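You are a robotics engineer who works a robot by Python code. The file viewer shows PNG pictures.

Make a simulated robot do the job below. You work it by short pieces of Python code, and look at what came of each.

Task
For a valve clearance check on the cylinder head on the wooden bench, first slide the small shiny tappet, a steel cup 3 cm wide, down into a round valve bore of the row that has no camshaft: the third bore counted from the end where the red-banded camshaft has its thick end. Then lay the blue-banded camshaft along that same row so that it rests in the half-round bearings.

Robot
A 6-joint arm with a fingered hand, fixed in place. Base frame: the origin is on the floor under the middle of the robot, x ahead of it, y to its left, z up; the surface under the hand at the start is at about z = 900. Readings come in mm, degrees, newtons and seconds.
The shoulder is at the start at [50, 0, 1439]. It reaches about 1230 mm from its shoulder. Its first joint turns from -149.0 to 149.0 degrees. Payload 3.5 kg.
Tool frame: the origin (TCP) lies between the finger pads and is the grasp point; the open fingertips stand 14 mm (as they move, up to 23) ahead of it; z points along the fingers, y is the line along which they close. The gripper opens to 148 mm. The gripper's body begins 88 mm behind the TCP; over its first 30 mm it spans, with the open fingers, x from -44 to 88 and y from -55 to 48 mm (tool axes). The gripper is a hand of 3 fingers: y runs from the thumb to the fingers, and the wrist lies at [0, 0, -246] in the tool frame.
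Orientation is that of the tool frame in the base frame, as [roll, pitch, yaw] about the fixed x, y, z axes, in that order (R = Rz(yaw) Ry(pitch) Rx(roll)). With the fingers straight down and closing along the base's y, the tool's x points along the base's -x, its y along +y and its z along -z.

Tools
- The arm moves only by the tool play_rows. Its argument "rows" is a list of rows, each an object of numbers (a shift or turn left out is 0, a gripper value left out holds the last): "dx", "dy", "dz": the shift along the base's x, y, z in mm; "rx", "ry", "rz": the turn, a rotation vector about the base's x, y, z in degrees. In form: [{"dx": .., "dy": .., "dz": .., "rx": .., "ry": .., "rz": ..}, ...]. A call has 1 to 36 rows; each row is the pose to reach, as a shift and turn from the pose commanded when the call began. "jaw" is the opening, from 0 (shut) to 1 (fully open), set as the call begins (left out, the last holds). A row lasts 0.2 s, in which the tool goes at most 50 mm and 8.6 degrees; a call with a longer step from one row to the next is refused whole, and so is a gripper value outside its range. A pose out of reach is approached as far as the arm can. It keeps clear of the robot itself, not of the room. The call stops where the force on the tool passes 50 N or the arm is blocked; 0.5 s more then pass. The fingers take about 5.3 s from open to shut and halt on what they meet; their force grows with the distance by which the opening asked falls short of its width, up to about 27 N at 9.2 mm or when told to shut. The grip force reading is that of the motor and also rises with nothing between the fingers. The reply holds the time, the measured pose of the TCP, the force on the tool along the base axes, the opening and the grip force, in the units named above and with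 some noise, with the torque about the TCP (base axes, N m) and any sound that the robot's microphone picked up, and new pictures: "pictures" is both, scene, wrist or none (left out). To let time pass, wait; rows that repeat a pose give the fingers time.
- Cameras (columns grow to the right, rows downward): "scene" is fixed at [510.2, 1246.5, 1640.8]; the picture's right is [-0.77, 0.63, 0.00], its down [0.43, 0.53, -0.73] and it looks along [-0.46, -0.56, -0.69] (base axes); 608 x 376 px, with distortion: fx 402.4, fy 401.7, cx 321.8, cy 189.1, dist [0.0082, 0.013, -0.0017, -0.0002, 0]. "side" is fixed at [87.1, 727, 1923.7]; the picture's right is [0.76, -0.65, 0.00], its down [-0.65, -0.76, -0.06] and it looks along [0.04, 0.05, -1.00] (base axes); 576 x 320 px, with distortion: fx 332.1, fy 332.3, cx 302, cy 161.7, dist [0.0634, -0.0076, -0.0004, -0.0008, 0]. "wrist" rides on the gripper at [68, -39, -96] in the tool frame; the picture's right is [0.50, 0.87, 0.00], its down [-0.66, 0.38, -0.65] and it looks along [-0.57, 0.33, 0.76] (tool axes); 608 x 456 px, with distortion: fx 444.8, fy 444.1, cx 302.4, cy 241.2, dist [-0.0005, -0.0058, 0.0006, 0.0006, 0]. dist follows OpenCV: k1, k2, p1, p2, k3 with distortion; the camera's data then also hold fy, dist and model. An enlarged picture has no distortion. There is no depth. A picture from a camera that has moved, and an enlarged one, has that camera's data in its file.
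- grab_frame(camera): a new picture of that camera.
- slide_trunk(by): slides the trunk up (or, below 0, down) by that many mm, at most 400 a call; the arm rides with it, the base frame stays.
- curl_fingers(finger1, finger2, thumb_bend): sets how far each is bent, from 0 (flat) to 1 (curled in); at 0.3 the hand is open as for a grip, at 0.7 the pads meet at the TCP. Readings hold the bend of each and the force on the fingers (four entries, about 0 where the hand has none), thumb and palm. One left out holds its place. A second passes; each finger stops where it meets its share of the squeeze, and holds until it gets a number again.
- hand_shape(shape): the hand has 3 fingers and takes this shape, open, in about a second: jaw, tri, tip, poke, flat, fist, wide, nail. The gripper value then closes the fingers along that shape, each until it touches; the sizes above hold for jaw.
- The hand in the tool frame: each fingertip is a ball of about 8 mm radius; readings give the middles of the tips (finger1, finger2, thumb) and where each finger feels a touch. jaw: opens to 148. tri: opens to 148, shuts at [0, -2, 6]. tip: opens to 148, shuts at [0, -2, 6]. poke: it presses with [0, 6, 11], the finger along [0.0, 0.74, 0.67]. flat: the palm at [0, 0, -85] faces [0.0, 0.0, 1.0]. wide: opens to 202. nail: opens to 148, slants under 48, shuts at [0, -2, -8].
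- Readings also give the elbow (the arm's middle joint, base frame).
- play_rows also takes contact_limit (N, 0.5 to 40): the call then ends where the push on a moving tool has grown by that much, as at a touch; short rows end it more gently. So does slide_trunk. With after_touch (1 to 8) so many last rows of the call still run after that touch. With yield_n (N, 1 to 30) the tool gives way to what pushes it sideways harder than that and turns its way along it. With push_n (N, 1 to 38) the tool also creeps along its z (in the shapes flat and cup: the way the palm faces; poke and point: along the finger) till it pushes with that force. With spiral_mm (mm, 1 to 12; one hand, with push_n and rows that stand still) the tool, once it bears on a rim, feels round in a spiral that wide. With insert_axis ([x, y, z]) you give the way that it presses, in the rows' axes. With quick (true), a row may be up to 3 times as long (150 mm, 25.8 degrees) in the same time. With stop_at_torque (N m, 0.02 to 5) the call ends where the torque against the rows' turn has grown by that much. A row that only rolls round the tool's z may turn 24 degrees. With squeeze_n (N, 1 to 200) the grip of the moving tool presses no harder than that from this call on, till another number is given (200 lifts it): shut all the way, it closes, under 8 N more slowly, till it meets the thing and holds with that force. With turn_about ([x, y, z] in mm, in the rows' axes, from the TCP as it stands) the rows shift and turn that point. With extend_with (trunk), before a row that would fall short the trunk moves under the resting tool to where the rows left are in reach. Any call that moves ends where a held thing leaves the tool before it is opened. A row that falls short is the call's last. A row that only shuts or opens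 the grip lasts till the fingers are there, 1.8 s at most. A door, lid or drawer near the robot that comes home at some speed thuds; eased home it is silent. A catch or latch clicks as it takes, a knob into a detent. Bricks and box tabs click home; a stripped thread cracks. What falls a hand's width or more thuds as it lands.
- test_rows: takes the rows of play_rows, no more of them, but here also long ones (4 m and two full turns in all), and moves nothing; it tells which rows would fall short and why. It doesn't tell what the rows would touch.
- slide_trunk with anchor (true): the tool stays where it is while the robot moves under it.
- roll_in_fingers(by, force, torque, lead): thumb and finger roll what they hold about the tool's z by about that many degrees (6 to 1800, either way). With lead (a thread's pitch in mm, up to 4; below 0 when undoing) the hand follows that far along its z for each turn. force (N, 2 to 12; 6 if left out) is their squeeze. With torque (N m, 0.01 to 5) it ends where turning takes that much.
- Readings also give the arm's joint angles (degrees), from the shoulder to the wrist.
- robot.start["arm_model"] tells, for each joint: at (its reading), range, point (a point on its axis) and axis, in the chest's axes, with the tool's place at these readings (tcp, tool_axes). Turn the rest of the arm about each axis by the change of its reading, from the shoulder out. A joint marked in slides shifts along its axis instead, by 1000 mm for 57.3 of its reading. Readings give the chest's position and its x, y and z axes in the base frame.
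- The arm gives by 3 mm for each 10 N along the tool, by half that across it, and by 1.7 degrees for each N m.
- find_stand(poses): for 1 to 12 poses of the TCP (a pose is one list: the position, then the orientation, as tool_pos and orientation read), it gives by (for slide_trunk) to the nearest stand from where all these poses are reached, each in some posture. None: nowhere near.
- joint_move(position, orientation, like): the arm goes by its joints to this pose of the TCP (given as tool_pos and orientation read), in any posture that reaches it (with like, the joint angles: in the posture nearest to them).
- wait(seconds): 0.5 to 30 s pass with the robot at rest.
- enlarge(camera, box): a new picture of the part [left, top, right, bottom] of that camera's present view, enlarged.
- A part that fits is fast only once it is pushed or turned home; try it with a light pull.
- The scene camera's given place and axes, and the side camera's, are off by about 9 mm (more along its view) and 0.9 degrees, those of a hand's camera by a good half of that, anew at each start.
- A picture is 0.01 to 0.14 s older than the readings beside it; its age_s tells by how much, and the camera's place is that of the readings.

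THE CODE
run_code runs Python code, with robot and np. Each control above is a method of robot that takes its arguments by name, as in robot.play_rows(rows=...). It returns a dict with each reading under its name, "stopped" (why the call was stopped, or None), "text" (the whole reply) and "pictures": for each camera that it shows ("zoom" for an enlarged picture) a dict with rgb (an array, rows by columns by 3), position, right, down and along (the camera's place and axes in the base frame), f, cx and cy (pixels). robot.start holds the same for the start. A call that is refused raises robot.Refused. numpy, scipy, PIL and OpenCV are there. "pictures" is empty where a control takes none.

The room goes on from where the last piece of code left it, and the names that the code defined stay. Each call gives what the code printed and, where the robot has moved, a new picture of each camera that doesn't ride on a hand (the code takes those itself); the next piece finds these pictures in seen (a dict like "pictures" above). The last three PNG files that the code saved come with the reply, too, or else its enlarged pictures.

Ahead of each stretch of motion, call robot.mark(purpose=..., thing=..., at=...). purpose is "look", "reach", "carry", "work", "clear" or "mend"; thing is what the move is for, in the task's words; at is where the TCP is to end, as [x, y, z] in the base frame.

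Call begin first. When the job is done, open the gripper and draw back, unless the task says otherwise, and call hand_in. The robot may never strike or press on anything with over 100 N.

Request:
begin()

```text
The code runs in /workdir/runs/start0.
time: 0.0
tool_pos: [-104.1, 605.3, 1193.0]
orientation: [180.0, -0.1, -180.0]
force: [-1.0, -0.4, 0.8]
ft_torque: [0.0, -0.03, 0.0]
grip_width: 147.9
grasp_force: 0.0
shape: jaw
bend: [0.3, 0.3, 0.3]
finger forces: [0.0, 0.0, 0.1, 0.0, 0.0, 0.1]
fingertips: [[71.1, 40.8, 5.9], [-70.2, 40.7, 6.5], [-0.1, -81.6, 6.1]]
joint angles: [-104.3, 0.0, 5.3, 5.2, 0.0, -90.0, 14.3]
elbow: [-79.1, 508.0, 1439.0]
trunk travel left (down, up): [-954.0, 16.0]
chest position: [0.6, 0.7, 1438.1]
chest axes: [[1.0, -0.0002, 0.0001], [0.0002, 1.0, -0.0001], [-0.0001, 0.0001, 1.0]]
at 0 s; pictures: scene, side
```

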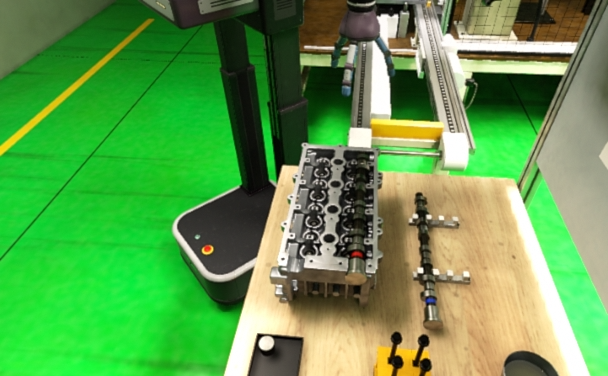

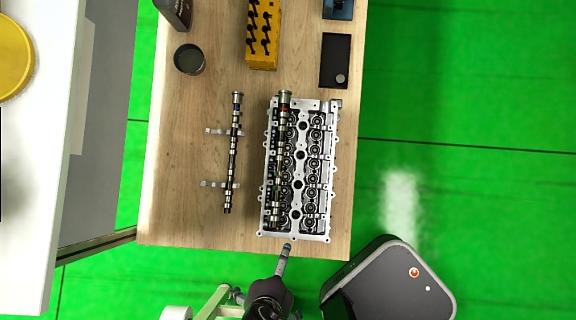

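```python
import json
from PIL import Image
print(robot.start.keys())
print(robot.start['arm_model'])
for k,v in robot.start['pictures'].items():
    print(k,{a:(b if a!='rgb' else b.shape) for a,b in v.items()})
def sv(p,name,scale=1):
    im=Image.fromarray(p['rgb'] if isinstance(p,dict) else p)
    if scale!=1: im=im.resize((int(im.width*scale),int(im.height*scale)),Image.LANCZOS)
    im.save(name)
def zoom(cam,box,name=None):
    r=robot.enlarge(camera=cam,box=box)
    p=r['pictures']['zoom']
    if name: sv(p,name)
    return p
z1=zoom('side',[240,80,360,250],'a.png')
z2=zoom('scene',[260,130,400,310],'b.png')
r=robot.grab_frame(camera='wrist'); w0=r['pictures']['wrist']; sv(w0,'c.png')
for v in (z1,z2,w0): print({a:(b if a!='rgb' else b.shape) for a,b in v.items()})
```

```text
dict_keys(['stopped', 'text', 'time', 'tool_pos', 'orientation', 'force', 'ft_torque', 'grip_width', 'grasp_force', 'shape', 'bend', 'finger forces', 'fingertips', 'joint angles', 'elbow', 'trunk travel left (down, up)', 'chest position', 'chest axes', 'pictures', 'arm_model'])
{'at': [-104.28, 0.0, 5.33, 5.23, 0.0, -90.0, 14.29], 'range': [[-147.0, 147.0], [0.0, 0.0], [0.0, 16.0], [0.0, 16.0], [-164.0, 164.0], [-115.0, 115.0], [-172.0, 172.0]], 'point': [[50.1, -0.2, -109.9], [50.1, -0.2, 0.1], [-51.7, 400.0, 0.1], [-79.2, 507.9, 0.2], [-79.2, 507.9, 0.2], [-103.9, 604.8, 0.2], [-103.9, 604.8, -64.8]], 'axis': [[-0.0001, 0.0001, -1.0], [0.0, 0.0, 0.0], [-0.2466, 0.9691, 0.0002], [-0.2466, 0.9691, 0.0002], [-0.2466, 0.9691, 0.0002], [0.9691, 0.2466, 0.0], [0.0, 0.0001, -1.0]], 'slides': [False, False, True, True, False, False, False], 'tcp': [-103.9, 604.8, -245.5], 'tool_axes': [[-1.0, 0.0002, 0.0], [0.0002, 1.0, 0.0001], [0.0, 0.0001, -1.0]]}
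scene {'position': array([ 510.2, 1246.5, 1640.8]), 'right': array([-0.7744,  0.6327,  0.    ]), 'down': array([ 0.4349,  0.5324, -0.7262]), 'along': array([-0.4595, -0.5624, -0.6874]), 'f': 402.4, 'cx': 321.8, 'cy': 189.1, 'fy': 401.7, 'dist': array([ 0.0082,  0.013 , -0.0017, -0.0002,  0.    ]), 'model': 'radial', 'age_s': 0.091, 'rgb': (376, 608, 3)}
wrist {'position': array([-171.4,  565.6, 1291.2]), 'right': array([-0.4986,  0.8669,  0.0014]), 'down': array([0.6566, 0.3766, 0.6535]), 'along': array([ 0.5659,  0.3267, -0.7569]), 'f': 444.8, 'cx': 302.4, 'cy': 241.2, 'fy': 444.1, 'dist': array([-0.0005, -0.0058,  0.0006,  0.0006,  0.    ]), 'model': 'radial', 'age_s': 0.117, 'rgb': (456, 608, 3)}
side {'position': array([  87.1,  727. , 1923.7]), 'right': array([ 0.7587, -0.6514,  0.    ]), 'down': array([-0.6501, -0.7572, -0.0633]), 'along': array([ 0.0413,  0.048 , -0.998 ]), 'f': 332.1, 'cx': 302.0, 'cy': 161.7, 'fy': 332.3, 'dist': array([ 0.0634, -0.0076, -0.0004, -0.0008,  0.    ]), 'model': 'radial', 'age_s': 0.12, 'rgb': (320, 576, 3)}
{'position': array([  87.1,  727. , 1923.7]), 'right': array([ 0.7587, -0.6514,  0.    ]), 'down': array([-0.6501, -0.7572, -0.0633]), 'along': array([ 0.0413,  0.048 , -0.998 ]), 'f': 628.1, 'cx': 291.6, 'cy': 153.7, 'age_s': 0.12, 'rgb': (320, 576, 3)}
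{'position': array([ 510.2, 1246.5, 1640.8]), 'right': array([-0.7744,  0.6327,  0.    ]), 'down': array([ 0.4349,  0.5324, -0.7262]), 'along': array([-0.4595, -0.5624, -0.6874]), 'f': 842.6, 'cx': 286.7, 'cy': 123.7, 'age_s': 0.091, 'rgb': (378, 608, 3)}
{'position': array([-171.4,  565.6, 1291.2]), 'right': array([-0.4986,  0.8669,  0.0014]), 'down': array([0.6566, 0.3766, 0.6535]), 'along': array([ 0.5659,  0.3267, -0.7569]), 'f': 444.8, 'cx': 302.4, 'cy': 241.2, 'fy': 444.1, 'dist': array([-0.0005, -0.0058,  0.0006,  0.0006,  0.    ]), 'model': 'radial', 'age_s': 0.117, 'rgb': (456, 608, 3)}
at 0 s; pictures: a.png, b.png, c.png
```

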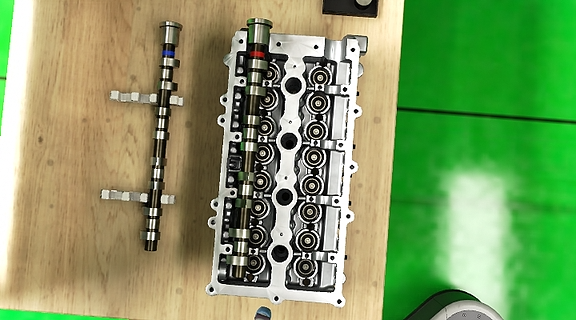

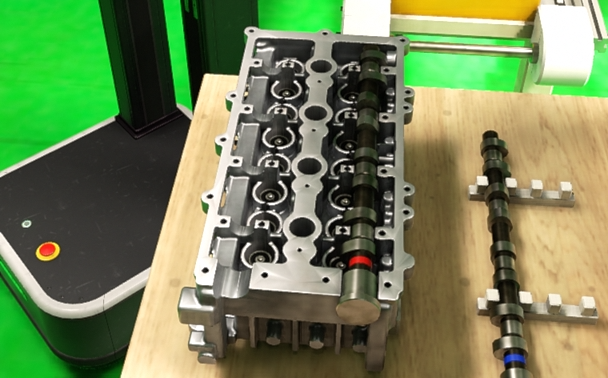

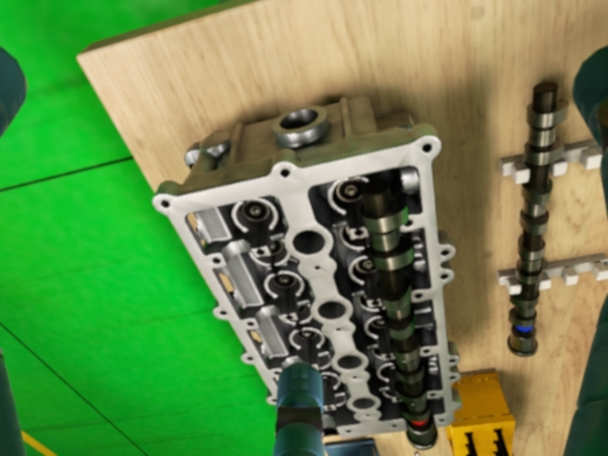

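```python
z3=zoom('side',[262,84,358,138]); 
z4=zoom('side',[255,135,351,189]); 
z5=zoom('side',[250,188,346,242]); 
sv(np.vstack([z3['rgb'],z4['rgb'],z5['rgb']]),'a.png',1.5)
z6=zoom('side',[290,45,386,99]); 
z7=zoom('scene',[225,313,326,376]); 
sv(z6,'b.png',1.5); sv(z7,'c.png',1.5)
for v in (z3,z4,z5,z6,z7): print({a:(b if a!='rgb' else b.shape) for a,b in v.items() if a in('f','cx','cy','rgb')})
```

```text
{'f': 1977.0, 'cx': 240.2, 'cy': 460.6, 'rgb': (320, 576, 3)}
{'f': 1971.1, 'cx': 282.0, 'cy': 158.2, 'rgb': (320, 576, 3)}
{'f': 1977.0, 'cx': 311.5, 'cy': -156.0, 'rgb': (320, 576, 3)}
{'f': 1988.8, 'cx': 73.4, 'cy': 692.7, 'rgb': (320, 576, 3)}
{'f': 2408.6, 'cx': 580.9, 'cy': -743.2, 'rgb': (378, 608, 3)}
at 0 s; pictures: a.png, b.png, c.png
```

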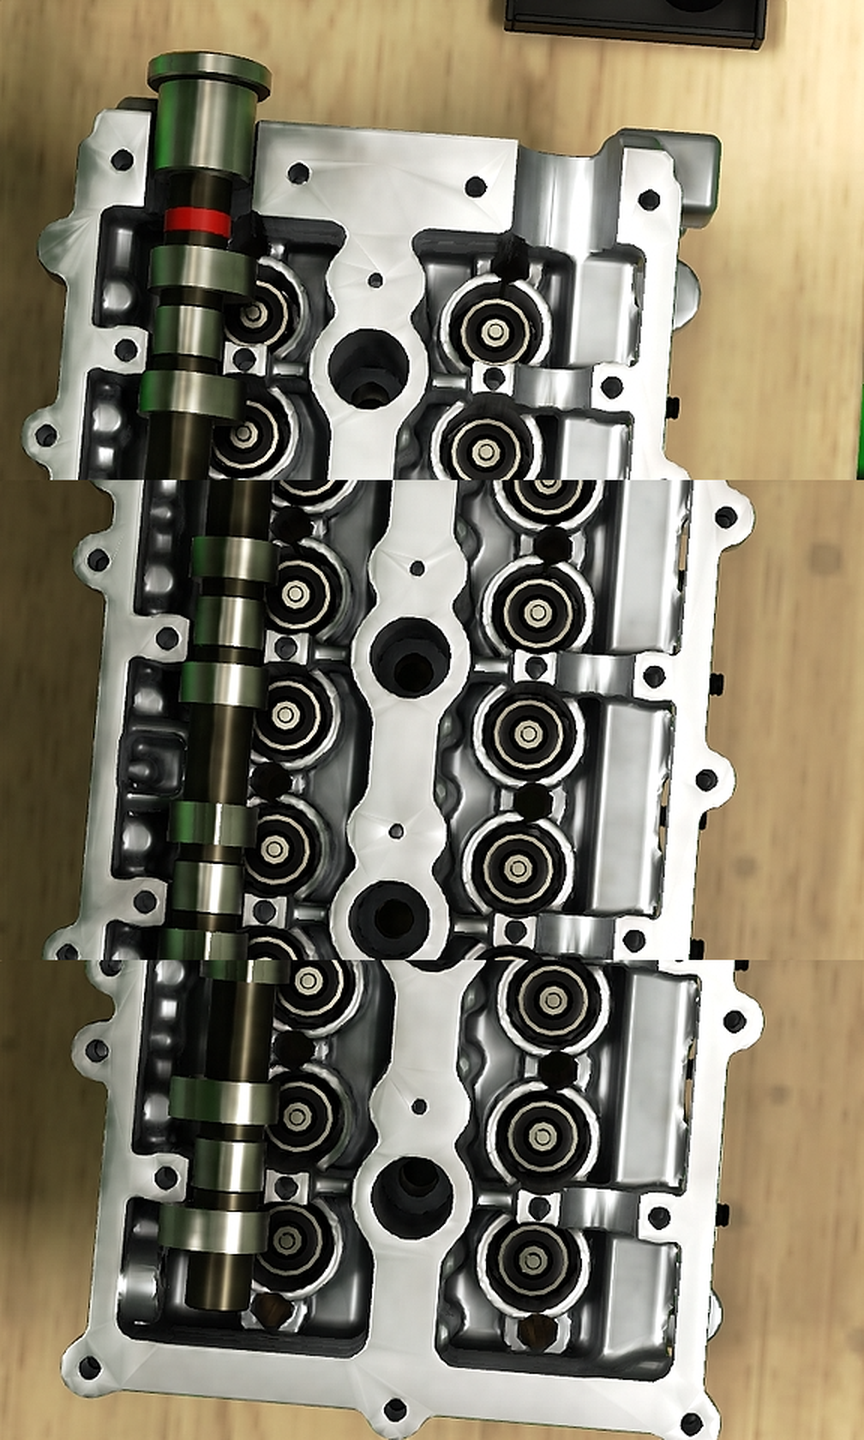

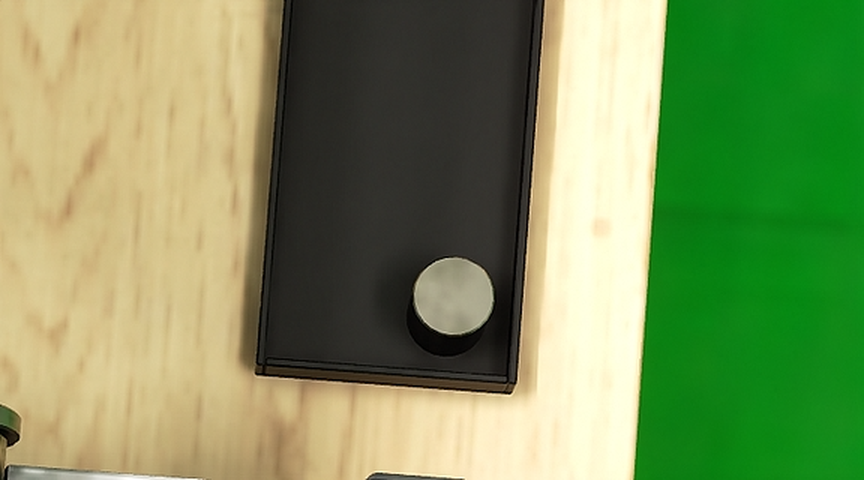

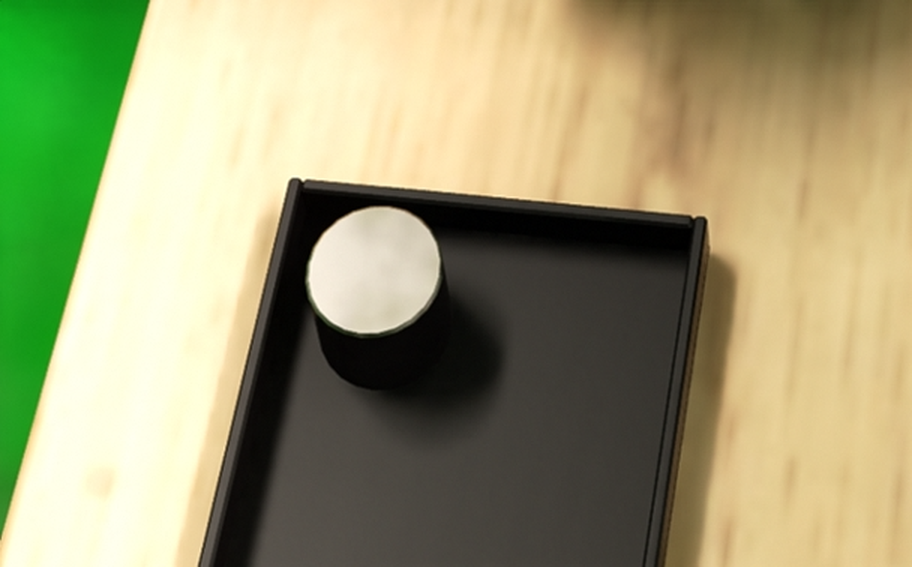

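```python
import cv2, time, pickle
SIZE={'scene':(608,376),'side':(576,320),'wrist':(608,456)}
def mosaic(cam,box=None,s=4):
    W,H=SIZE[cam]
    base=robot.start['pictures'][cam]
    if box is None: box=[0,0,W,H]
    l,t,r,b=box
    F=base['f']*s; cx=(base['cx']-l)*s; cy=(base['cy']-t)*s
    ow,oh=int((r-l)*s),int((b-t)*s)
    acc=np.zeros((oh,ow,3),np.float32); wt=np.zeros((oh,ow),np.float32)
    tw,th=W/s,H/s
    nx=max(1,int(np.ceil((r-l-tw)/(tw*0.9)))+1); ny=max(1,int(np.ceil((b-t-th)/(th*0.9)))+1)
    xs=np.linspace(l,r-tw,nx) if nx>1 else [(l+r-tw)/2]
    ys=np.linspace(t,b-th,ny) if ny>1 else [(t+b-th)/2]
    metas=[];rd=[]
    for y in ys:
        for x in xs:
            x=min(max(x,0),W-tw); y=min(max(y,0),H-th)
            res=robot.enlarge(camera=cam,box=[int(round(x)),int(round(y)),int(round(x+tw)),int(round(y+th))])
            p=res['pictures']['zoom']; metas.append(p)
            if 'tool_pos' in res: rd.append(res)
            k=F/p['f']
            M=np.array([[k,0,cx-k*p['cx']],[0,k,cy-k*p['cy']]])
            h,w=p['rgb'].shape[:2]
            yy,xx=np.mgrid[0:h,0:w]
            m=np.minimum(np.minimum(xx,w-1-xx),np.minimum(yy,h-1-yy)).astype(np.float32)
            m=np.clip(m,0,30)**2
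            im=cv2.warpAffine(p['rgb'].astype(np.float32),M,(ow,oh),flags=cv2.INTER_CUBIC,borderMode=cv2.BORDER_REPLICATE)
            mm=cv2.warpAffine(m,M,(ow,oh))
            acc+=im*mm[...,None]; wt+=mm
    out=np.clip(acc/np.maximum(wt,1e-6)[...,None],0,255).astype(np.uint8)
    d={k:np.mean([m[k] for m in metas],0) for k in('position','right','down','along')}
    d.update(rgb=out,f=F,cx=cx,cy=cy,cam=cam)
    return d
t=time.time()
r=robot.enlarge(camera='wrist',box=[150,100,450,325]); print(r.keys(), r['text'])
S0=mosaic('side',[180,20,380,260],6)
C0=mosaic('scene',[230,120,490,376],5)
W0=mosaic('wrist',None,3)
print(time.time()-t)
sv(S0,'a.png');sv(C0,'b.png');sv(W0,'c.png')
```

```text
dict_keys(['stopped', 'text', '2.01 times; it has an f, cx and cy of its own', 'pictures']) 2.01 times; it has an f, cx and cy of its own
35.501757860183716
at 0 s; pictures: a.png, b.png, c.png
```

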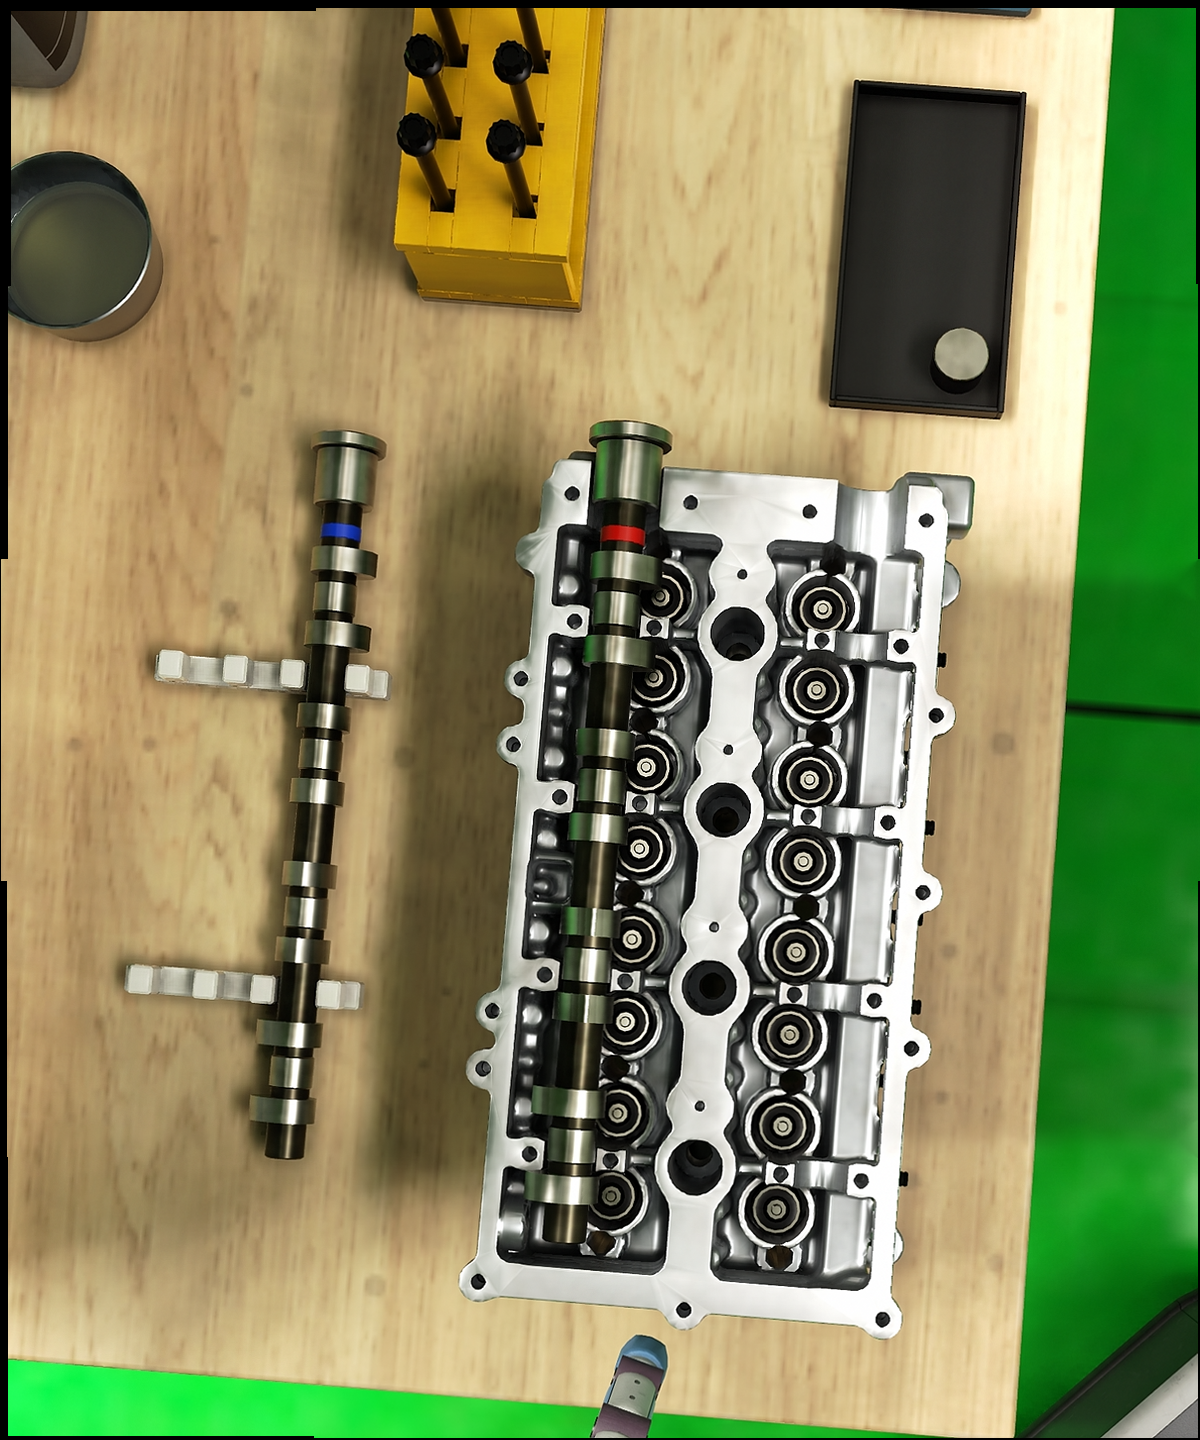

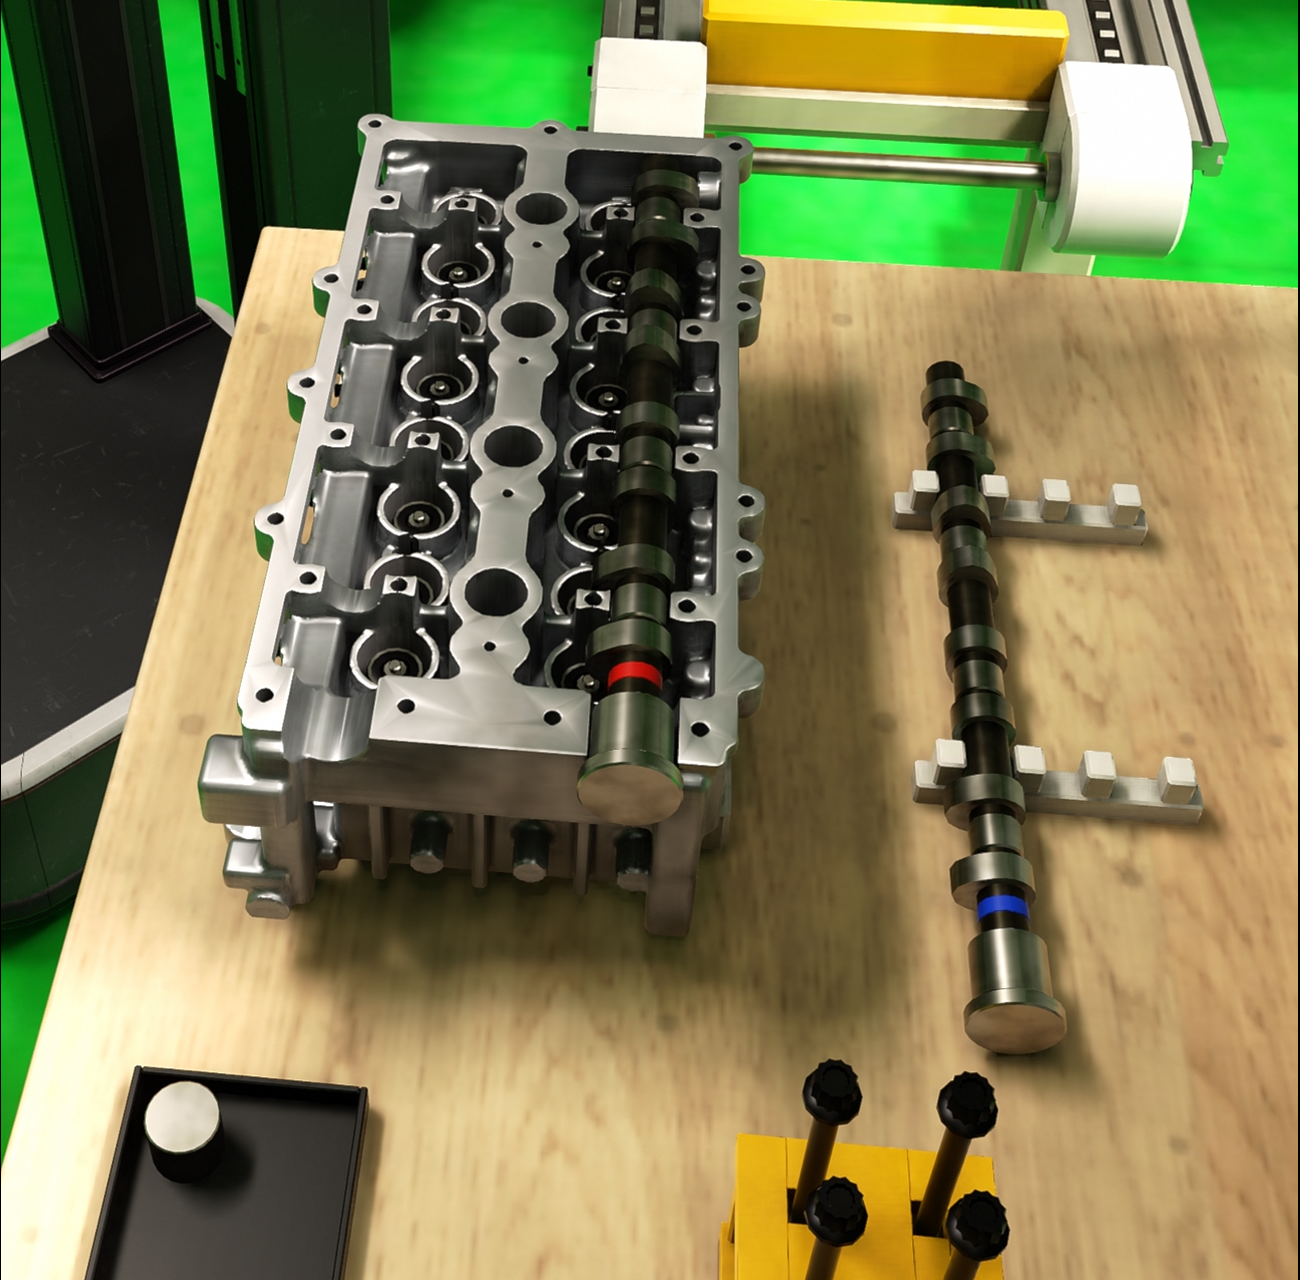

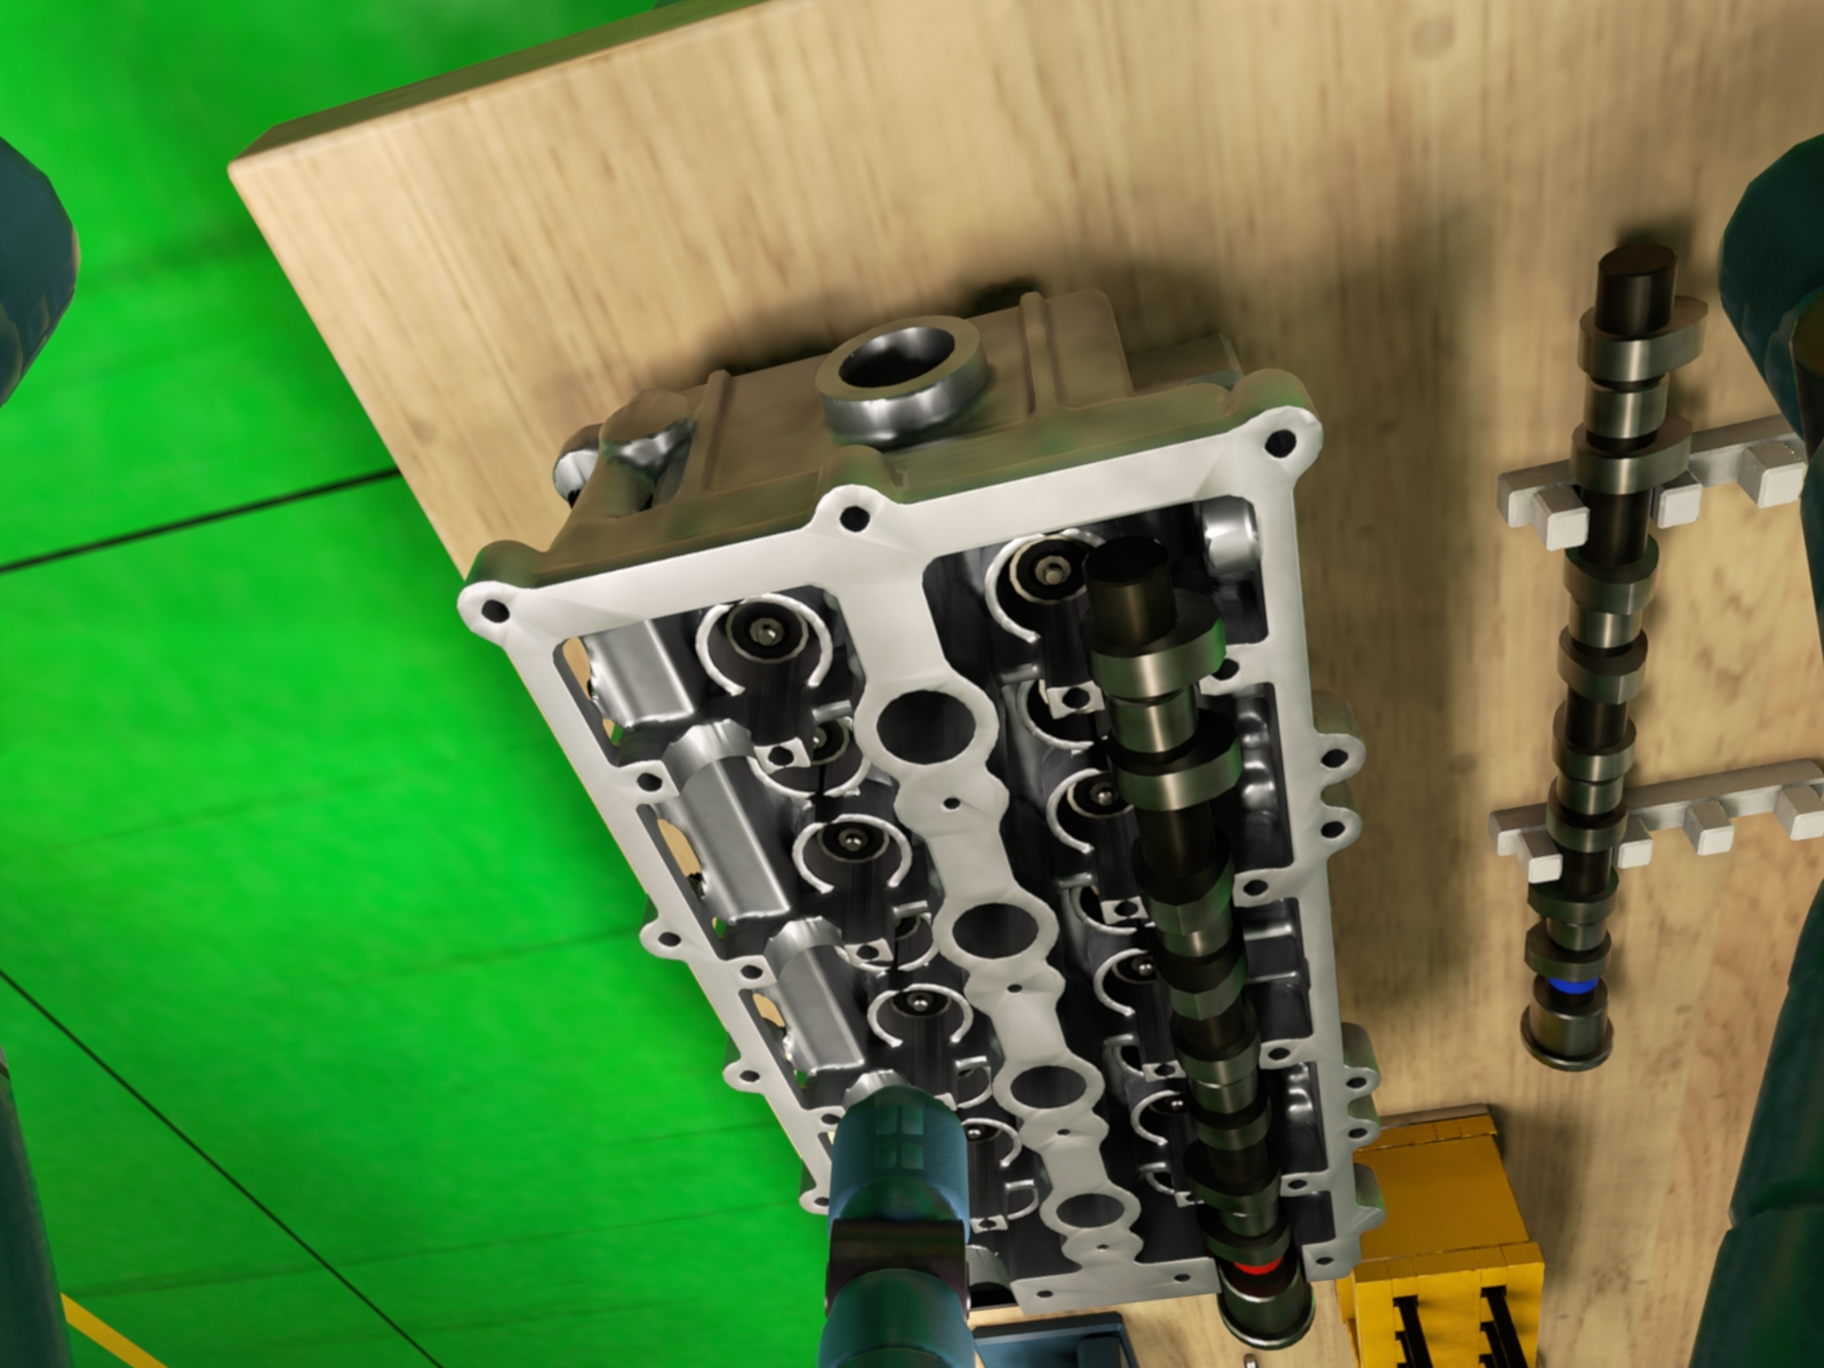

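```python
from scipy.spatial.transform import Rotation as Rot
from scipy.optimize import least_squares
from scipy import ndimage as ndi
raw={
'A':((882,1320),(374,124),(493,611)),'B':((683,1309),(550,129),(854,518)),'C':((477,1281),(736,146),(1280,441)),
'E4o':((861,1180),(387,199),(649,781)),'E4i':((779,1173),(462,204),(781,755)),
'E3o':((874,1000),(363,309),(751,972)),'E3i':((793,994),(443,314),(869,952)),
'E2o':((888,822),(338,434),None),'E2i':((807,816),(422,439),None),
'E1o':((901,646),(309,578),None),'E1i':((821,639),(399,584),(988,1223)),
'E0o':((926,520),(263,694),None),'E0i':((809,511),(405,706),(1044,1293)),
'R0i':((690,502),(552,717),(1182,1277)),'R0o':((572,493),(699,729),(1324,1260)),
'R1o':((574,621),(686,606),(1297,1184)),'R2o':((559,797),(690,457),(1278,1053)),'R3o':((544,974),(693,330),(1255,887)),
'R4o':((529,1154),(696,217),None),'R4i':((610,1161),(620,213),(1076,698)),'R3i':((624,981),(612,325),(1126,909)),
'R2i':((639,803),(603,452),(1164,1070)),'R1i':((654,627),(593,599),None),
'm1':((742,574),(489,646),(1102,1246)),'m2':((728,749),(507,492),(1063,1132)),'m3':((714,927),(523,360),(1015,988)),'m4':((699,1105),(537,244),(951,803)),
'e1':((936,715),(275,518),None),'e2':((922,892),(306,383),(748,1075)),'e3':((911,1048),(331,278),(669,939)),
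'r1':((521,678),(744,555),(1358,1132)),'r2':((514,744),(746,501),(1355,1082)),'r3':((492,1010),(744,306),(1333,829)),'r4':((484,1068),(748,269),(1335,757))}
def blob(p,uv,R=16):
    g=p['rgb'].astype(float).mean(2)
    u,v=int(round(uv[0])),int(round(uv[1]))
    if u<R or v<R or u>=g.shape[1]-R or v>=g.shape[0]-R: return None
    s=g[v-R:v+R+1,u-R:u+R+1]
    lo=np.median(s[R-2:R+3,R-2:R+3]); hi=np.percentile(s,80)
    if hi-lo<35: return None
    for fr in (0.5,0.4,0.3):
        m=s<lo+fr*(hi-lo)
        m=ndi.binary_opening(m,iterations=1)
        lab,n=ndi.label(m); k=lab[R,R]
        if k==0: return None
        mm=ndi.binary_fill_holes(lab==k)
        if mm[0].any() or mm[-1].any() or mm[:,0].any() or mm[:,-1].any(): continue
        yy,xx=np.nonzero(mm)
        return np.array([xx.mean()+u-R,yy.mean()+v-R])
    return None
views={'S0':S0,'C0':C0,'W0':W0}
obs=[]
for n,t in raw.items():
    for vn,uv in zip(('S0','C0','W0'),t):
        if uv is None: continue
        b=blob(views[vn],uv,24 if vn=='W0' else 14)
        if b is None or np.linalg.norm(b-uv)>2.5: print(n,vn,uv,b); b=np.array(uv,float)
        obs.append((n,vn,b,0.7))
def Rm(p): 
    R=np.array([p['right'],p['down'],p['along']]).T
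    u,_,vt=np.linalg.svd(R); return u@vt
corr={'side':np.zeros(6),'scene':np.zeros(6),'wrist':np.zeros(6)}; vcorr={}
def campose(p,c=None,vc=None):
    c=corr[p['cam']] if c is None else c
    if vc is None: vc=p.get('vc',np.zeros(6))
    R=Rm(p); c=c+vc
    return p['position']+R@c[:3], R@Rot.from_rotvec(np.radians(c[3:])).as_matrix()
def proj(p,X,pose=None):
    t,R=pose if pose else campose(p)
    q=(np.asarray(X,float)-t)@R
    return np.stack([p['f']*q[...,0]/q[...,2]+p['cx'],p['f']*q[...,1]/q[...,2]+p['cy']],-1)
def ray(p,uv):
    t,R=campose(p); d=R@np.array([(uv[0]-p['cx'])/p['f'],(uv[1]-p['cy'])/p['f'],1]); return t,d/np.linalg.norm(d)
def onz(p,uv,z):
    t,d=ray(p,uv); return t+d*(z-t[2])/d[2]
def tri(l):
    A=np.zeros((3,3));b=np.zeros(3)
    rs=[ray(p,uv) for p,uv in l]
    for t,d in rs:
        M=np.eye(3)-np.outer(d,d);A+=M;b+=M@t
    X=np.linalg.solve(A,b)
    return X,[round(float(np.linalg.norm(np.cross(X-t,d))),2) for t,d in rs]
def BA(verbose=True):
    global pts,ztop
    names=sorted({o[0] for o in obs if sum(1 for q in obs if q[0]==o[0])>1})
    wv=[k for k in views if views[k]['cam']=='wrist']
    X0=[tri([(views[o[1]],o[2]) for o in obs if o[0]==n])[0] for n in names]
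    cams=['side','scene','wrist']
    x0=np.concatenate([corr[c] for c in cams]+[np.zeros(6*len(wv))]+X0+[[np.mean([x[2] for x,n in zip(X0,names) if n in raw])]])
    o0=18+6*len(wv)
    byv={vn:[o for o in obs if o[1]==vn and o[0] in names] for vn in views}
    idx={vn:[names.index(o[0]) for o in byv[vn]] for vn in views}
    pl=[i for i,n in enumerate(names) if n in raw]
    def res(x,det=False):
        X=x[o0:-1].reshape(-1,3); out=[];dd={}
        for vn,p in views.items():
            if not byv[vn]: continue
            c=x[6*cams.index(p['cam']):][:6]
            vc=x[18+6*wv.index(vn):][:6] if vn in wv else np.zeros(6)
            e=proj(p,X[idx[vn]],campose(p,c,vc))-np.array([o[2] for o in byv[vn]])
            dd[vn]=e
            out.append((e/np.array([o[3] for o in byv[vn]])[:,None]).ravel())
        if det: return dd
        out.append(x[0:6]/np.array([4.5,4.5,8,.5,.5,.5]));out.append(x[6:12]/np.array([4.5,4.5,8,.5,.5,.5]));out.append(x[12:18]/np.array([2.5,2.5,4.5,.3,.3,.3]))
        out.append((x[18:o0].reshape(-1,6)/np.array([.4,.4,.4,.08,.08,.08])).ravel())
        out.append((X[pl,2]-x[-1])/0.2)
        return np.concatenate(out)
    s=least_squares(res,x0,loss='soft_l1',f_scale=2.5,x_scale='jac')
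    x=s.x
    for i,c in enumerate(cams): corr[c]=x[6*i:6*i+6]
    for i,vn in enumerate(wv): views[vn]['vc']=x[18+6*i:24+6*i]
    pts=dict(zip(names,x[o0:-1].reshape(-1,3))); ztop=x[-1]
    cov=np.linalg.inv(s.jac.T@s.jac); sd=np.sqrt(np.diag(cov))
    if verbose:
        for vn,e in res(x,True).items():
            n=np.linalg.norm(e,axis=1); print(vn,len(n),'rms',np.sqrt((n**2).mean()).round(2),'max',n.max().round(1),byv[vn][n.argmax()][0])
        for i,c in enumerate(cams): print(c,corr[c].round(2),'sd',sd[6*i:6*i+6].round(2))
        for vn in wv: print(vn,views[vn]['vc'].round(2))
        i=names.index('E2i'); print('ztop',ztop,'E2i',pts['E2i'].round(1),'sd',sd[o0+3*i:o0+3*i+3].round(2))
np.set_printoptions(suppress=True,precision=2,linewidth=150)
BA()
for n in pts: print(n,pts[n].round(1))
print('tappet',tri([(S0,(961,353)),(C0,(183,1117))]))
print('bench corner',tri([(S0,(1014,1438)),(C0,(263,228)),(W0,(229,170))]))
print('valve3',tri([(S0,(809,779)),(C0,(418,517))]), 'valve5',tri([(S0,(796,952)),(C0,(439,386))]), 'valve8', tri([(S0,(776,1209)),(W0,(766,631))]),'valve6', tri([(S0,(789,1035)),(W0,(852,840))]),'valve4', tri([(S0,(803,861)),(W0,(920,1002))]))
```

```text
E4i S0 (779, 1173) None
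E3i C0 (443, 314) None
E2i S0 (807, 816) None
E1i S0 (821, 639) None
R4i S0 (610, 1161) None
R4i C0 (620, 213) None
R3i S0 (624, 981) None
R3i W0 (1126, 909) None
R2i S0 (639, 803) None
R2i W0 (1164, 1070) None
R1i C0 (593, 599) None
S0 34 rms 0.27 max 1.0 E4i
C0 34 rms 0.2 max 0.5 m3
W0 27 rms 0.21 max 0.5 E4i
side [-0.6  -2.77 -5.16 -0.19 -0.48 -0.24] sd [3.63 3.39 5.19 0.2  0.24 0.21]
scene [-6.22 -1.37  6.62  0.96 -0.47  0.13] sd [3.7  3.42 5.94 0.07 0.16 0.16]
wrist [ 1.43 -0.74 -0.23 -0.03 -0.16 -0.49] sd [2.34 2.44 3.14 0.09 0.16 0.18]
W0 [ 0.04 -0.02 -0.   -0.   -0.01 -0.03]
ztop 1040.5845734960267 E2i [ 152.9  764.4 1040.6] sd [2.76 2.49 3.21]
A [  33.7  574.2 1040.6]
B [ -30.4  634.  1040.6]
C [ -91.7  702.1 1040.6]
E0i [ 243.   868.8 1040.6]
E0o [ 280.4  831.5 1040.6]
E1i [ 209.3  821.  1040.6]
E1o [ 234.6  795.6 1040.6]
E2i [ 152.9  764.4 1040.6]
E2o [ 178.4  739.2 1040.6]
E3i [  96.8  708.  1040.6]
E3o [ 122.2  682.8 1040.6]
E4i [  40.6  651.7 1040.6]
E4o [  66.   626.4 1040.6]
R0i [ 204.9  906.7 1040.6]
R0o [ 166.9  944.6 1040.6]
R1i [ 155.7  874.1 1040.6]
R1o [ 130.3  899.5 1040.6]
R2i [  99.5  817.7 1040.6]
R2o [  74.1  843.1 1040.6]
R3i [  43.2  761.3 1040.7]
R3o [  17.8  786.7 1040.6]
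R4i [ -13.   704.8 1040.6]
R4o [ -38.3  730.3 1040.6]
e1 [ 226.3  761.7 1040.6]
e2 [ 170.   705.4 1040.6]
e3 [ 120.9  656.  1040.5]
m1 [ 201.5  866.7 1040.6]
m2 [ 145.2  810.3 1040.6]
m3 [  89.   753.9 1040.6]
m4 [  32.8  697.5 1040.6]
r1 [  95.2  895.2 1040.6]
r2 [  73.4  874.8 1040.6]
r3 [ -10.3  789.5 1040.6]
r4 [ -29.9  772.6 1040.6]
tappet (array([372.65, 897.6 , 933.86]), [0.57, 0.57])
bench corner (array([ 36.48, 462.67, 904.37]), [1.1, 0.66, 0.59])
valve3 (array([ 166.63,  777.95, 1013.94]), [0.08, 0.08]) valve5 (array([ 110.29,  721.32, 1014.11]), [0.01, 0.01]) valve8 (array([  27.41,  638.21, 1012.3 ]), [0.0, 0.0]) valve6 (array([  83.29,  694.43, 1013.4 ]), [0.11, 0.11]) valve4 (array([ 139.87,  751.09, 1013.47]), [0.08, 0.08])
at 0 s; pictures: none, as the robot has not moved
```

```python
def headframe():
    global HO,HU,HV,HR
    a=np.mean([pts[k+'1'+s]-pts[k+'4'+s] for k in 'ER' for s in 'io'],0); a[2]=0
    HU=a/np.linalg.norm(a); HV=np.array([-HU[1],HU[0],0]); HO=pts['E2i'].copy(); HO[2]=ztop
    HR=np.array([HU,HV,[0,0,1]]).T
    print('head dir',np.degrees(np.arctan2(HU[1],HU[0])),'pitch',np.linalg.norm(a)/3,'origin',HO)
def H(X): return (np.asarray(X,float)-HO)@HR
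def Hw(q): return np.asarray(q,float)@HR.T+HO
headframe()
for n in pts: print(n,H(pts[n]).round(1),end='; ')
def crop(p,c,r,s):
    l,t=int(c[0]-r),int(c[1]-r)
    M=np.array([[s,0,-l*s],[0,s,-t*s]],float)
    d=dict(p); d['rgb']=cv2.warpAffine(p['rgb'],M,(int(2*r*s),int(2*r*s)),flags=cv2.INTER_CUBIC)
    d['f']=p['f']*s; d['cx']=(p['cx']-l)*s; d['cy']=(p['cy']-t)*s
    return d
def gam(im,g=0.6): return (255*(im/255.)**g).astype(np.uint8)
def circ(c,r,n=72,ax=None):
    a=np.linspace(0,2*np.pi,n,endpoint=False)
    e1,e2=(np.array([1,0,0.]),np.array([0,1,0.]))
    if ax is not None:
        ax=np.array(ax,float);ax/=np.linalg.norm(ax); e1=np.cross(ax,[0.3,-0.5,0.8]);e1/=np.linalg.norm(e1);e2=np.cross(ax,e1)
    return np.asarray(c)+r*(np.outer(np.cos(a),e1)+np.outer(np.sin(a),e2))
def dots(im,p,X,col=(255,0,0),r=1):
    for uv in np.atleast_2d(proj(p,X)):
        if np.all(np.abs(uv)<1e4): cv2.circle(im,(int(round(uv[0]*8)),int(round(uv[1]*8))),int(r*8),col,-1,cv2.LINE_AA,3)
b3=Hw([19.3,0,-15])
cs=[crop(S0,proj(S0,b3),90,4),crop(C0,proj(C0,b3),90,4)]
sv(np.hstack([gam(c['rgb']) for c in cs]),'a.png')
cw=crop(W0,(800,760),200,3); sv(gam(cw['rgb']),'b.png')
```

```text
head dir 45.09635510177223 pitch 79.63843904997007 origin [ 152.87  764.44 1040.58]
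A [-218.8  -49.9   -0. ]; B [-221.8   37.7   -0. ]; C [-216.8  129.2    0. ]; E0i [137.5   9.8   0. ]; E0o [137.6 -43.    0. ]; E1i [79.9 -0.1 -0. ]; E1o [ 79.8 -35.9  -0. ]; E2i [0. 0. 0.]; E2o [  0.1 -35.9  -0. ]; E3i [-79.5  -0.1   0. ]; E3o [-79.5 -35.9  -0. ]; E4i [-159.1   -0.1   -0. ]; E4o [-159.1  -35.9   -0. ]; R0i [137.5  63.5  -0. ]; R0o [137.5 117.2  -0. ]; R1i [79.7 75.4 -0. ]; R1o [ 79.7 111.3  -0. ]; R2i [ 0.  75.4  0.1]; R2o [  0.1 111.3   0. ]; R3i [-79.6  75.5   0.1]; R3o [-79.5 111.4   0. ]; R4i [-159.3   75.4    0. ]; R4o [-159.2  111.3    0. ]; e1 [ 49.9 -53.9  -0. ]; e2 [-29.8 -53.8   0. ]; e3 [-99.4 -53.9  -0. ]; m1 [106.8  37.8  -0. ]; m2 [27.1 37.8 -0. ]; m3 [-52.6  37.8  -0. ]; m4 [-132.1   37.8   -0. ]; r1 [ 51.9 133.2  -0. ]; r2 [ 22.  134.2  -0. ]; r3 [-97.4 133.2  -0. ]; r4 [-123.3  135.2   -0. ];
at 0 s; pictures: a.png, b.png
```

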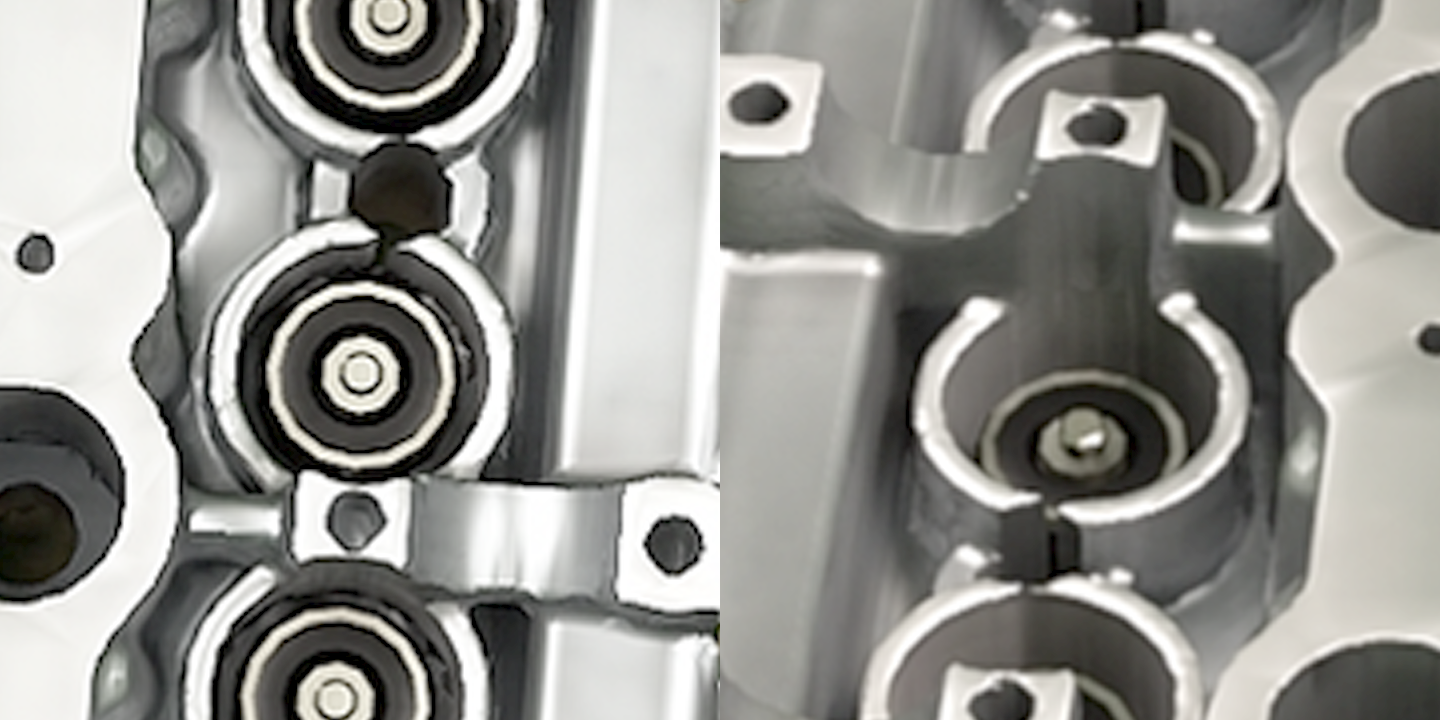

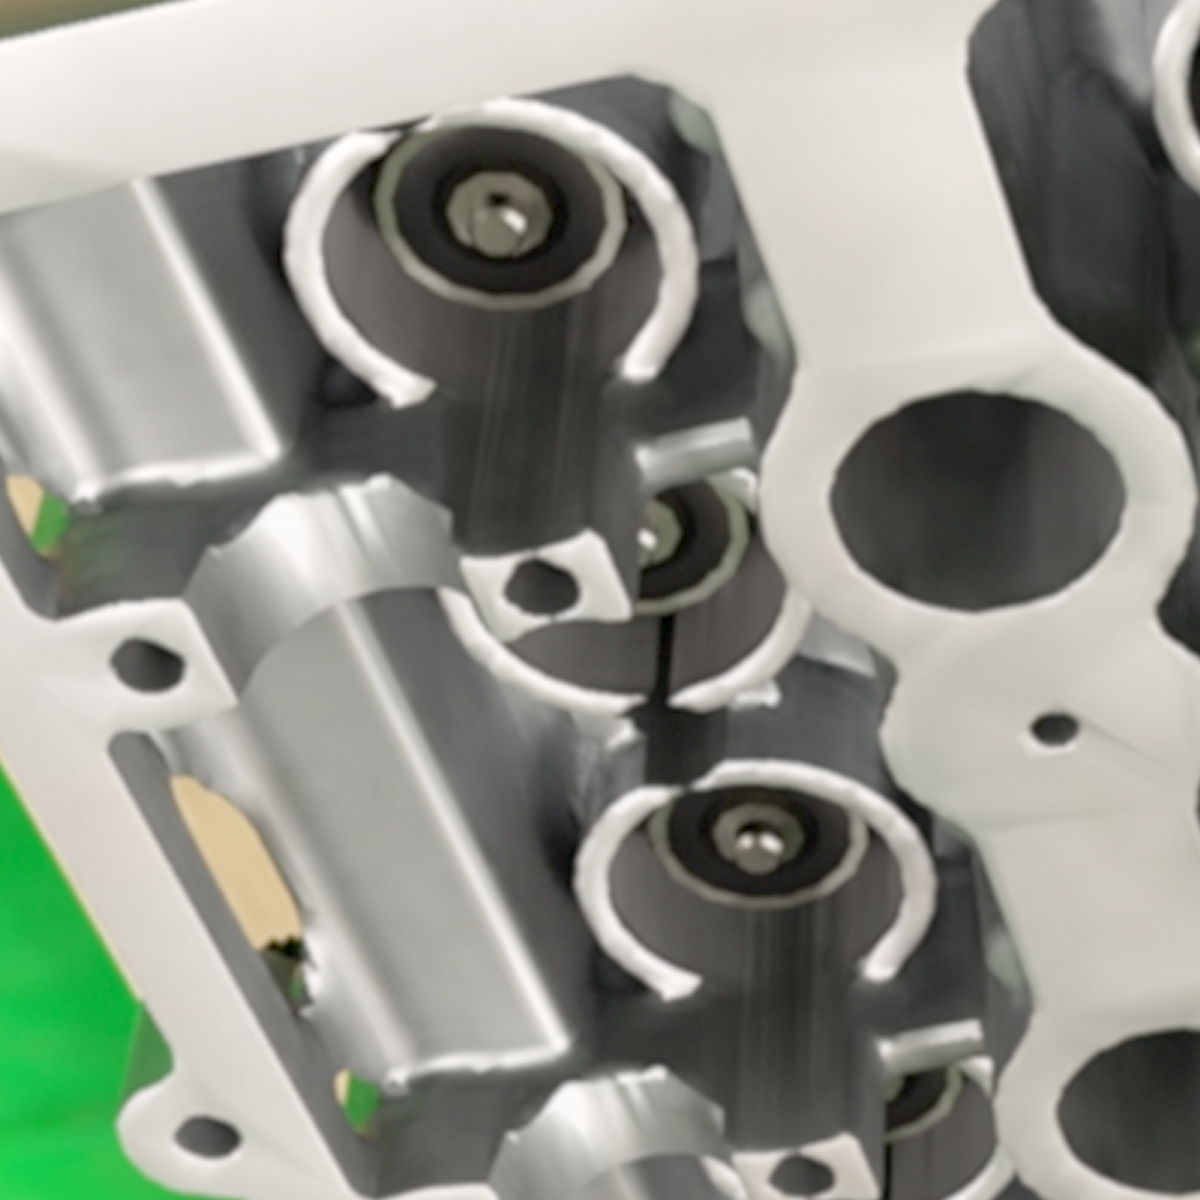

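```python
rim=[(cs[0],0,[(238,370),(245,320),(275,277),(320,250),(360,243),(430,262),(470,305),(492,365),(484,420),(450,466),(255,432)]),
(cs[1],0,[(x-720,y) for x,y in [(945,400),(955,362),(985,330),(960,445),(1000,480),(1035,494),(1090,503),(1150,488),(1200,445),(1220,395),(1208,350),(1175,320)]]),
(cw,-159.2,[(323,250),(335,200),(375,160),(345,315),(400,365),(640,345),(663,280),(655,220),(610,160),(540,127)]),
(cw,-79.6,[(610,880),(625,838),(660,810),(630,935),(680,972),(880,950),(906,890),(890,835),(830,792),(760,781)])]
def f(x):
    out=[]
    n=HR@np.array([x[4],x[5],1]);n/=np.linalg.norm(n)
    for p,du,L in rim:
        c=Hw([x[0] if du==0 else du-x[0],x[1],x[2]])
        for uv in L:
            t,d=ray(p,uv); X=t+d*((c-t)@n)/(d@n); out.append(np.linalg.norm(X-c)-x[3])
    return np.array(out)
s=least_squares(f,[19.3,0,-18,16,0,0]); print(s.x, np.abs(s.fun).max())
print('valve',H(tri([(cs[0],(361,373)),(cs[1],(1082-720,428))])[0]))
# tappet, tray
tp=tri([(S0,(961,353)),(C0,(183,1117))])[0]
ct=[crop(S0,proj(S0,tp),90,4),crop(C0,proj(C0,tp),90,4)]
ims=[]
for c in ct:
    im=gam(c['rgb'],0.45); dots(im,c,circ(tp,15,36)); dots(im,c,circ(tp-[0,0,26],15,36),(0,255,0)); ims.append(im)
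sv(np.hstack(ims),'a.png')
print('tray corners',tri([(S0,(1002,413)),(C0,(135,1067))]),tri([(S0,(830,402)),(C0,(368,1088))]))
# rectified views
def rect(p,z,u0,u1,v0,v1,s=3):
    uu,vv=np.meshgrid(np.arange(u0,u1,1/s),np.arange(v1,v0,-1/s))
    uv=proj(p,Hw(np.stack([uu,vv,np.full_like(uu,z)],-1))).astype(np.float32)
    im=cv2.remap(p['rgb'],uv[...,0],uv[...,1],cv2.INTER_CUBIC)
    im=gam(im,0.7)
    for u in range(int(np.ceil(u0/20))*20,int(u1),20):
        x=int((u-u0)*s); cv2.line(im,(x,0),(x,8),(255,0,0),1); cv2.putText(im,str(u),(x-12,22),0,0.4,(255,0,0),1)
    for v in range(int(np.ceil(v0/20))*20,int(v1),20):
        y=int((v1-v)*s); cv2.line(im,(0,y),(8,y),(255,0,0),1); cv2.putText(im,str(v),(10,y+4),0,0.4,(255,0,0),1)
    return im
print('blue band',tri([(S0,(342,532)),(C0,(1003,909)),(W0,(1573,986))]))
print('rack tops',tri([(S0,(170,663)),(C0,(1179,771))]),tri([(S0,(292,673)),(C0,(1030,759)),(W0,(1635,852))]),tri([(S0,(330,994)),(C0,(925,481)),(W0,(1566,530))]))
sv(rect(S0,0,-240,200,-70,150,3.5),'b.png')
```

```text
[ 18.77   0.04 -21.14  14.58  -0.01   0.01] 0.7524928134981774
valve [ 19.06  -0.16 -25.64]
tray corners (array([372.69, 862.45, 919.12]), [0.22, 0.22]) (array([309.14, 924.62, 918.29]), [0.59, 0.59])
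blue band (array([  75.48, 1030.98,  937.43]), [1.21, 1.0, 0.73])
rack tops (array([ -33.52, 1035.32,  935.89]), [0.13, 0.13]) (array([  9.43, 991.77, 934.89]), [0.64, 0.4, 0.33]) (array([-78.94, 855.63, 935.32]), [0.87, 0.6, 0.29])
at 0 s; pictures: a.png, b.png
```

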